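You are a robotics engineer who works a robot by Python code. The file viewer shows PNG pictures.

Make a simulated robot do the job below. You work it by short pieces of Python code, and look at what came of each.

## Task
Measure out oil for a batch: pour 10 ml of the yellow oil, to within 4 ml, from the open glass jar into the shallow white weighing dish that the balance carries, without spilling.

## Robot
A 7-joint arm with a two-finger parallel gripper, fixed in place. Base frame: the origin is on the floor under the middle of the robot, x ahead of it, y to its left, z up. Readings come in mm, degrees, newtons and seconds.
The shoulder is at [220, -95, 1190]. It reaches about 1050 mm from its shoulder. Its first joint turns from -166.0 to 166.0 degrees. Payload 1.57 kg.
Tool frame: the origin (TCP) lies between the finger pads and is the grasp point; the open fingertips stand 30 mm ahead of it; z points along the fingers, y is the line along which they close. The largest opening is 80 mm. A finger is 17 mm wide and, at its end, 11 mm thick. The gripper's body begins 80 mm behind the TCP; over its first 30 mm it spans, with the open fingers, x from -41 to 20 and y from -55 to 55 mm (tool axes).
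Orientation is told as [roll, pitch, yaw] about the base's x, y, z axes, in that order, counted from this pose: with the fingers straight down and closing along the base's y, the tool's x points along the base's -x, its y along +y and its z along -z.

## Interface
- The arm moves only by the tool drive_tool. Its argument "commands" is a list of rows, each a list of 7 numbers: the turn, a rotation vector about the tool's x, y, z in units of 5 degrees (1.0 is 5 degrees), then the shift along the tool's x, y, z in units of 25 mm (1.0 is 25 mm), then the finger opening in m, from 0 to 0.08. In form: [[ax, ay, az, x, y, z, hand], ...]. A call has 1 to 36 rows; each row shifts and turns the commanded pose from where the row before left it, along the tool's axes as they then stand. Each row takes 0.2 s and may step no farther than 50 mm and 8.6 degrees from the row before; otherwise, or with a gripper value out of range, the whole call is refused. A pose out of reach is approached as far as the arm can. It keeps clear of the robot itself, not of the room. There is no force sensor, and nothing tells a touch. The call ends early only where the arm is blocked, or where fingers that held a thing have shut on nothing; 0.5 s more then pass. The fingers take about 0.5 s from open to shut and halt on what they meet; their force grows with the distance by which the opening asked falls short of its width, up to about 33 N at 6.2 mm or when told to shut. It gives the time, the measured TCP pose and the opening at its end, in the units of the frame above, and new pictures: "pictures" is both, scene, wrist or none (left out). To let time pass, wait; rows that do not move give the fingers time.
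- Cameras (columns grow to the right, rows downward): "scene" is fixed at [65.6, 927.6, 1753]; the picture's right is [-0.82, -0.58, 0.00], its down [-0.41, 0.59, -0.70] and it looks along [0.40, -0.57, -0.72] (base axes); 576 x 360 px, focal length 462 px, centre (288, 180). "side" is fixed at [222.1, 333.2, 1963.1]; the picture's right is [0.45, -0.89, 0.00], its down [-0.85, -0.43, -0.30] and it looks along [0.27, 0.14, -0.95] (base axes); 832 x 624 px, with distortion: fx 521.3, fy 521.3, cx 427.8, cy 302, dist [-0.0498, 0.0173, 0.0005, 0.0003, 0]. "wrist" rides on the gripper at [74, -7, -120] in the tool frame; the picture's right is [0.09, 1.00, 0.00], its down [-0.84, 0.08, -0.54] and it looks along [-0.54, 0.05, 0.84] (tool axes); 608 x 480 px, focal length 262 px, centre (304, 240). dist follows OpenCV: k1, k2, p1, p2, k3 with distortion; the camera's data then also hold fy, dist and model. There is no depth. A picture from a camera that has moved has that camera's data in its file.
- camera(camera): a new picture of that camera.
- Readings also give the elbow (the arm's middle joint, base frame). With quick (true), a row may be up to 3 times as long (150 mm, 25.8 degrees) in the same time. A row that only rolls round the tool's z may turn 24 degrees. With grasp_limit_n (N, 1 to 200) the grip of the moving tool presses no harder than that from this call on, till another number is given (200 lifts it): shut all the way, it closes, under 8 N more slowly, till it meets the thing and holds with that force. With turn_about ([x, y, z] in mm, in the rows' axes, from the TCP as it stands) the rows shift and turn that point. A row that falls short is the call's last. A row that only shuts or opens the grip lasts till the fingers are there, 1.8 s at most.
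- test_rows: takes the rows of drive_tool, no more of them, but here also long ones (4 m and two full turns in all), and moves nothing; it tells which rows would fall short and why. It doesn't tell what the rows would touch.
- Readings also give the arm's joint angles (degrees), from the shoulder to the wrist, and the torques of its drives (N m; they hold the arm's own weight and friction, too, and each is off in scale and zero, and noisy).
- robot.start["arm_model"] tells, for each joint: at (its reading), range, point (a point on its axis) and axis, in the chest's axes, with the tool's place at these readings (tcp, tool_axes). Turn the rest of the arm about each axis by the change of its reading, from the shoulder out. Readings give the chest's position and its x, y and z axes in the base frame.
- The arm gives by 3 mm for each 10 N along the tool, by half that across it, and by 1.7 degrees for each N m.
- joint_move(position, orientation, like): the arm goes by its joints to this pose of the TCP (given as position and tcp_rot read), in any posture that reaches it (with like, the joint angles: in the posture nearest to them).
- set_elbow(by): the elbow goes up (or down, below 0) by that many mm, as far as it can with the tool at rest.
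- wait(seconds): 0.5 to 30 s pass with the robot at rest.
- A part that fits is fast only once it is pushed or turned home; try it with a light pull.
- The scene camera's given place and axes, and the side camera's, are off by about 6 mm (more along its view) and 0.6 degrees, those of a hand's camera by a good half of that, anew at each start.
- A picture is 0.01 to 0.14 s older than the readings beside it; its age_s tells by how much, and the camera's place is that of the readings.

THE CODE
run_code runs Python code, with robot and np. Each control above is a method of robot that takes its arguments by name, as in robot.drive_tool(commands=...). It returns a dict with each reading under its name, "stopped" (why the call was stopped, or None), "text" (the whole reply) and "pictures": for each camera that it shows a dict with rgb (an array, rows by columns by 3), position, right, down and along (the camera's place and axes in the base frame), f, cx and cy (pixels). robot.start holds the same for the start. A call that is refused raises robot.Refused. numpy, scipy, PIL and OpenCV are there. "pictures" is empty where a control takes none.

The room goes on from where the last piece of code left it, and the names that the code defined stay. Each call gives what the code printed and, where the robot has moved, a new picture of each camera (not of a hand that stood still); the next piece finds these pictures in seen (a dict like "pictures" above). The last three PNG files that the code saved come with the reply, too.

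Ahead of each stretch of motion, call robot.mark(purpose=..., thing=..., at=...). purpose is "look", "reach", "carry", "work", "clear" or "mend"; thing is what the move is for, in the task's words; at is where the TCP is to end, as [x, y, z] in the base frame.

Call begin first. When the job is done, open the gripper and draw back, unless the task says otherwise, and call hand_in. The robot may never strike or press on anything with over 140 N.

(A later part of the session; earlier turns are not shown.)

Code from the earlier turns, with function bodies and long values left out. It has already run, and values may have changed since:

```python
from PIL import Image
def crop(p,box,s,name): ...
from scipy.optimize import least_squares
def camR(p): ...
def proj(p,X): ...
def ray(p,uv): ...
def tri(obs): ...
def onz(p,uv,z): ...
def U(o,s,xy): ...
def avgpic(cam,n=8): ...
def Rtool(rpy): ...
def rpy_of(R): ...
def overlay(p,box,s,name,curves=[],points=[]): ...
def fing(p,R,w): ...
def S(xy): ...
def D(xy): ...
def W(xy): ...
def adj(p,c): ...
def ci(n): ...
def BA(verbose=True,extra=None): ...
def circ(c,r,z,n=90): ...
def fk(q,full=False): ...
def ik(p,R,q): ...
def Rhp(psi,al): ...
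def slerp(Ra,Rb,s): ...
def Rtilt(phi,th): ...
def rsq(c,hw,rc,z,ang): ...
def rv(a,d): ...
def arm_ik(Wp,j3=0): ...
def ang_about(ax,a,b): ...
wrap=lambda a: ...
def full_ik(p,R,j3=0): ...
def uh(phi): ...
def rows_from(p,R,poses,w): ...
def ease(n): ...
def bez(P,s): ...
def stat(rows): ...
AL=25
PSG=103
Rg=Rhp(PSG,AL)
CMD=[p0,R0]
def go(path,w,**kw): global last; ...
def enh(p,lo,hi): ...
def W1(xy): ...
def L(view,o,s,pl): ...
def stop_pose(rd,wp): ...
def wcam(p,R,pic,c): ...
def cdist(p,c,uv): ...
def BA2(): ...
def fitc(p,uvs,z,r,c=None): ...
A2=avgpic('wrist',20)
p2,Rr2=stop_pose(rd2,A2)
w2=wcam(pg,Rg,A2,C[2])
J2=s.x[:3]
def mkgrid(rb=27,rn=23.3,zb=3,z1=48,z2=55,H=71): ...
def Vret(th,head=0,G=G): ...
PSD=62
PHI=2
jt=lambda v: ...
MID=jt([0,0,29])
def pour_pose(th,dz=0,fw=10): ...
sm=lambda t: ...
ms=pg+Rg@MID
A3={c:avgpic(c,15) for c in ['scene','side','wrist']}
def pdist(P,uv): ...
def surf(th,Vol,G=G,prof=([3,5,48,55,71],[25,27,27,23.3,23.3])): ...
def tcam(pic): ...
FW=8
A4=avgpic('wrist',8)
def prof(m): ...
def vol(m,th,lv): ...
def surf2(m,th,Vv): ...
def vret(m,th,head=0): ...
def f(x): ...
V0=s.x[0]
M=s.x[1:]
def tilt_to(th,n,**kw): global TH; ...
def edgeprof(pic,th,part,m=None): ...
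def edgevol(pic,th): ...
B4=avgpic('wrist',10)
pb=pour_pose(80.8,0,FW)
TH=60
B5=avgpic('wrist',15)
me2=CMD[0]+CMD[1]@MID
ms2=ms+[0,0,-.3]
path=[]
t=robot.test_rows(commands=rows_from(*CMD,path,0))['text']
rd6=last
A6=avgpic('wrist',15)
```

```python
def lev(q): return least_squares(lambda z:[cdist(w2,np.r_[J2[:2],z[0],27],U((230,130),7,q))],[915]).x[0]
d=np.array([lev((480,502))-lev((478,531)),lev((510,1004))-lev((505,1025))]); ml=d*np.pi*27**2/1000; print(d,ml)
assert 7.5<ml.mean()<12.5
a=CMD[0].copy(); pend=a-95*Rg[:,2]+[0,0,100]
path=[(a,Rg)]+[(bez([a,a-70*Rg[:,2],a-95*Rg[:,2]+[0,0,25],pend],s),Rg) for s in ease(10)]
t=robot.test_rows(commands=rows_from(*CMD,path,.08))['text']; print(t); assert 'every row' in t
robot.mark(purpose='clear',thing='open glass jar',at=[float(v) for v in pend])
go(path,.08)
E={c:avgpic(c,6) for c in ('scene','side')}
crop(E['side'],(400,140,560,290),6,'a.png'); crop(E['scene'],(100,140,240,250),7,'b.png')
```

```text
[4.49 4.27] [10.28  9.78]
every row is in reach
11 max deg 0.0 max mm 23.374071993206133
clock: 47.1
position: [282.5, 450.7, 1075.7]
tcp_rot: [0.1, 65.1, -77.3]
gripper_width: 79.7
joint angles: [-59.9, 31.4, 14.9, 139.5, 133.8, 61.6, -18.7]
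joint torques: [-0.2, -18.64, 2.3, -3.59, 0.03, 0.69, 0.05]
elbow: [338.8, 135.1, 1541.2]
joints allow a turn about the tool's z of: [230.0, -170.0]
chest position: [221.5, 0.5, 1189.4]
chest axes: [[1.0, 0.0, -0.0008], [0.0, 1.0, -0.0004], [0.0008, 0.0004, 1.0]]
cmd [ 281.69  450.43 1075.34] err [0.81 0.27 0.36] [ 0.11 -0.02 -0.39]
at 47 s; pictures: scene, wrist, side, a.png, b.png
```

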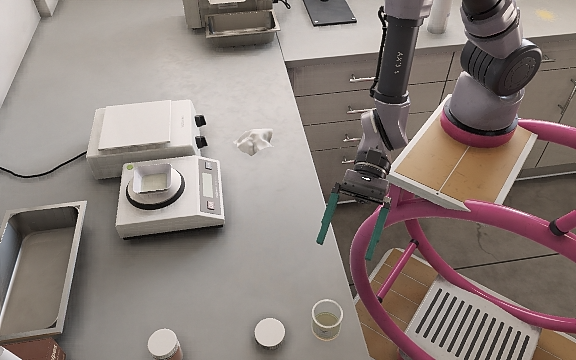

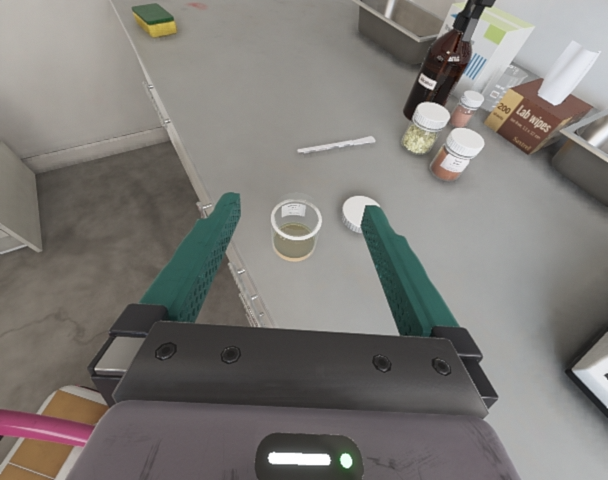

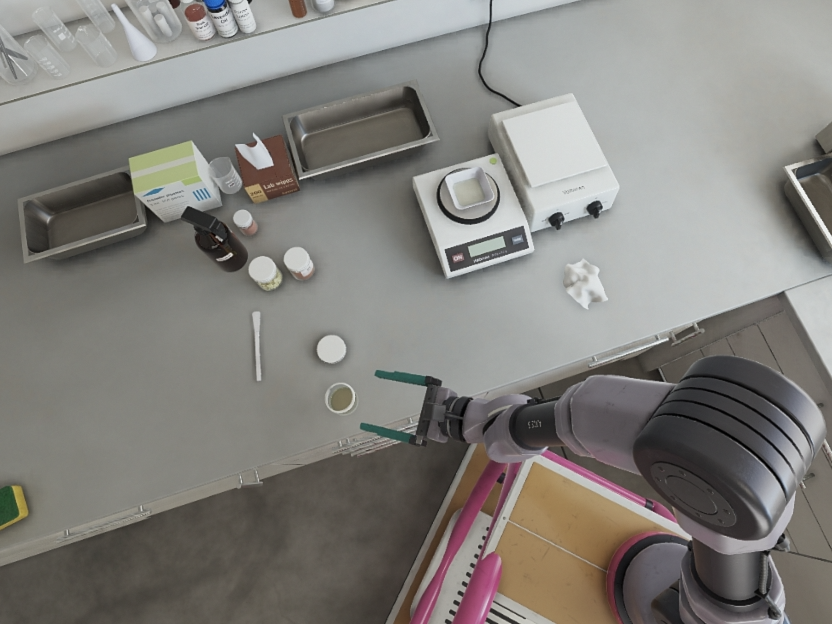

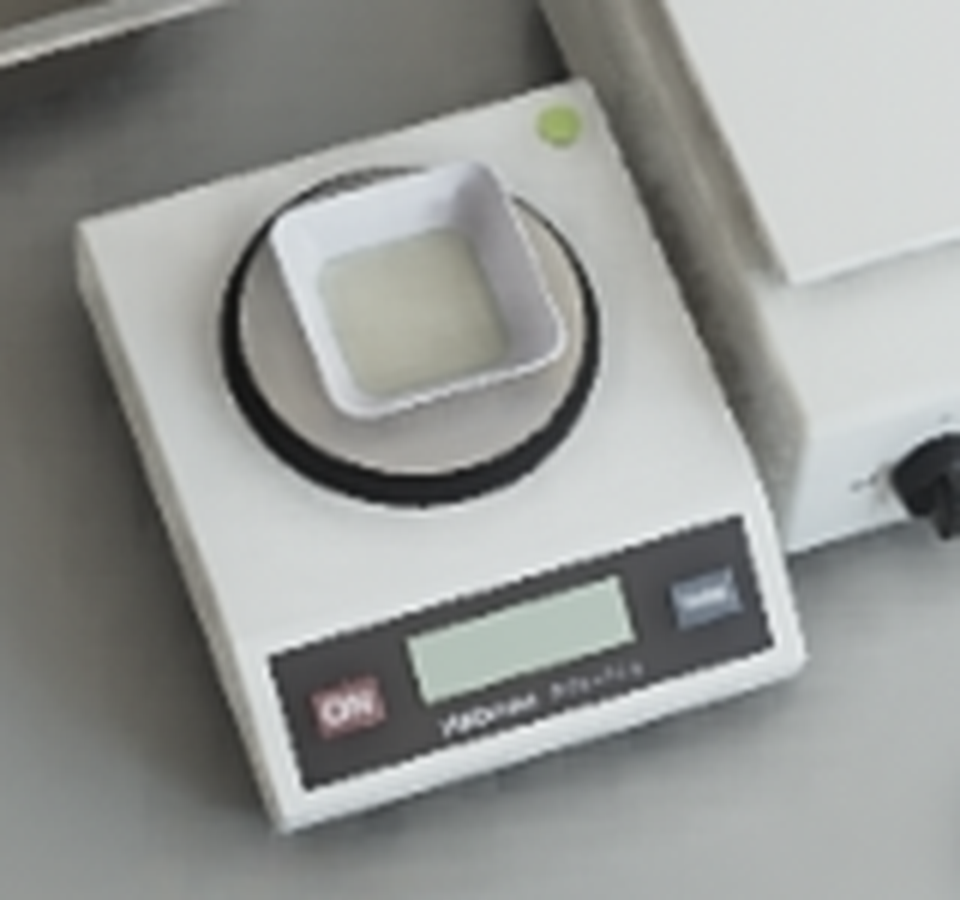

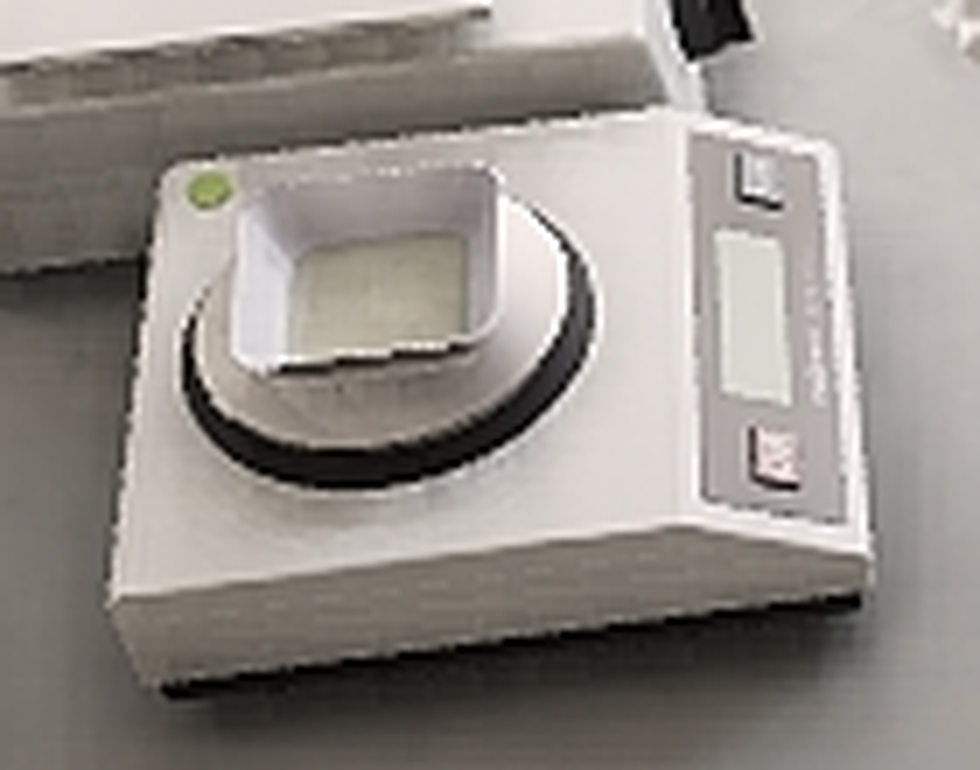

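Request:
hand_in()

```text
Handed in.
```

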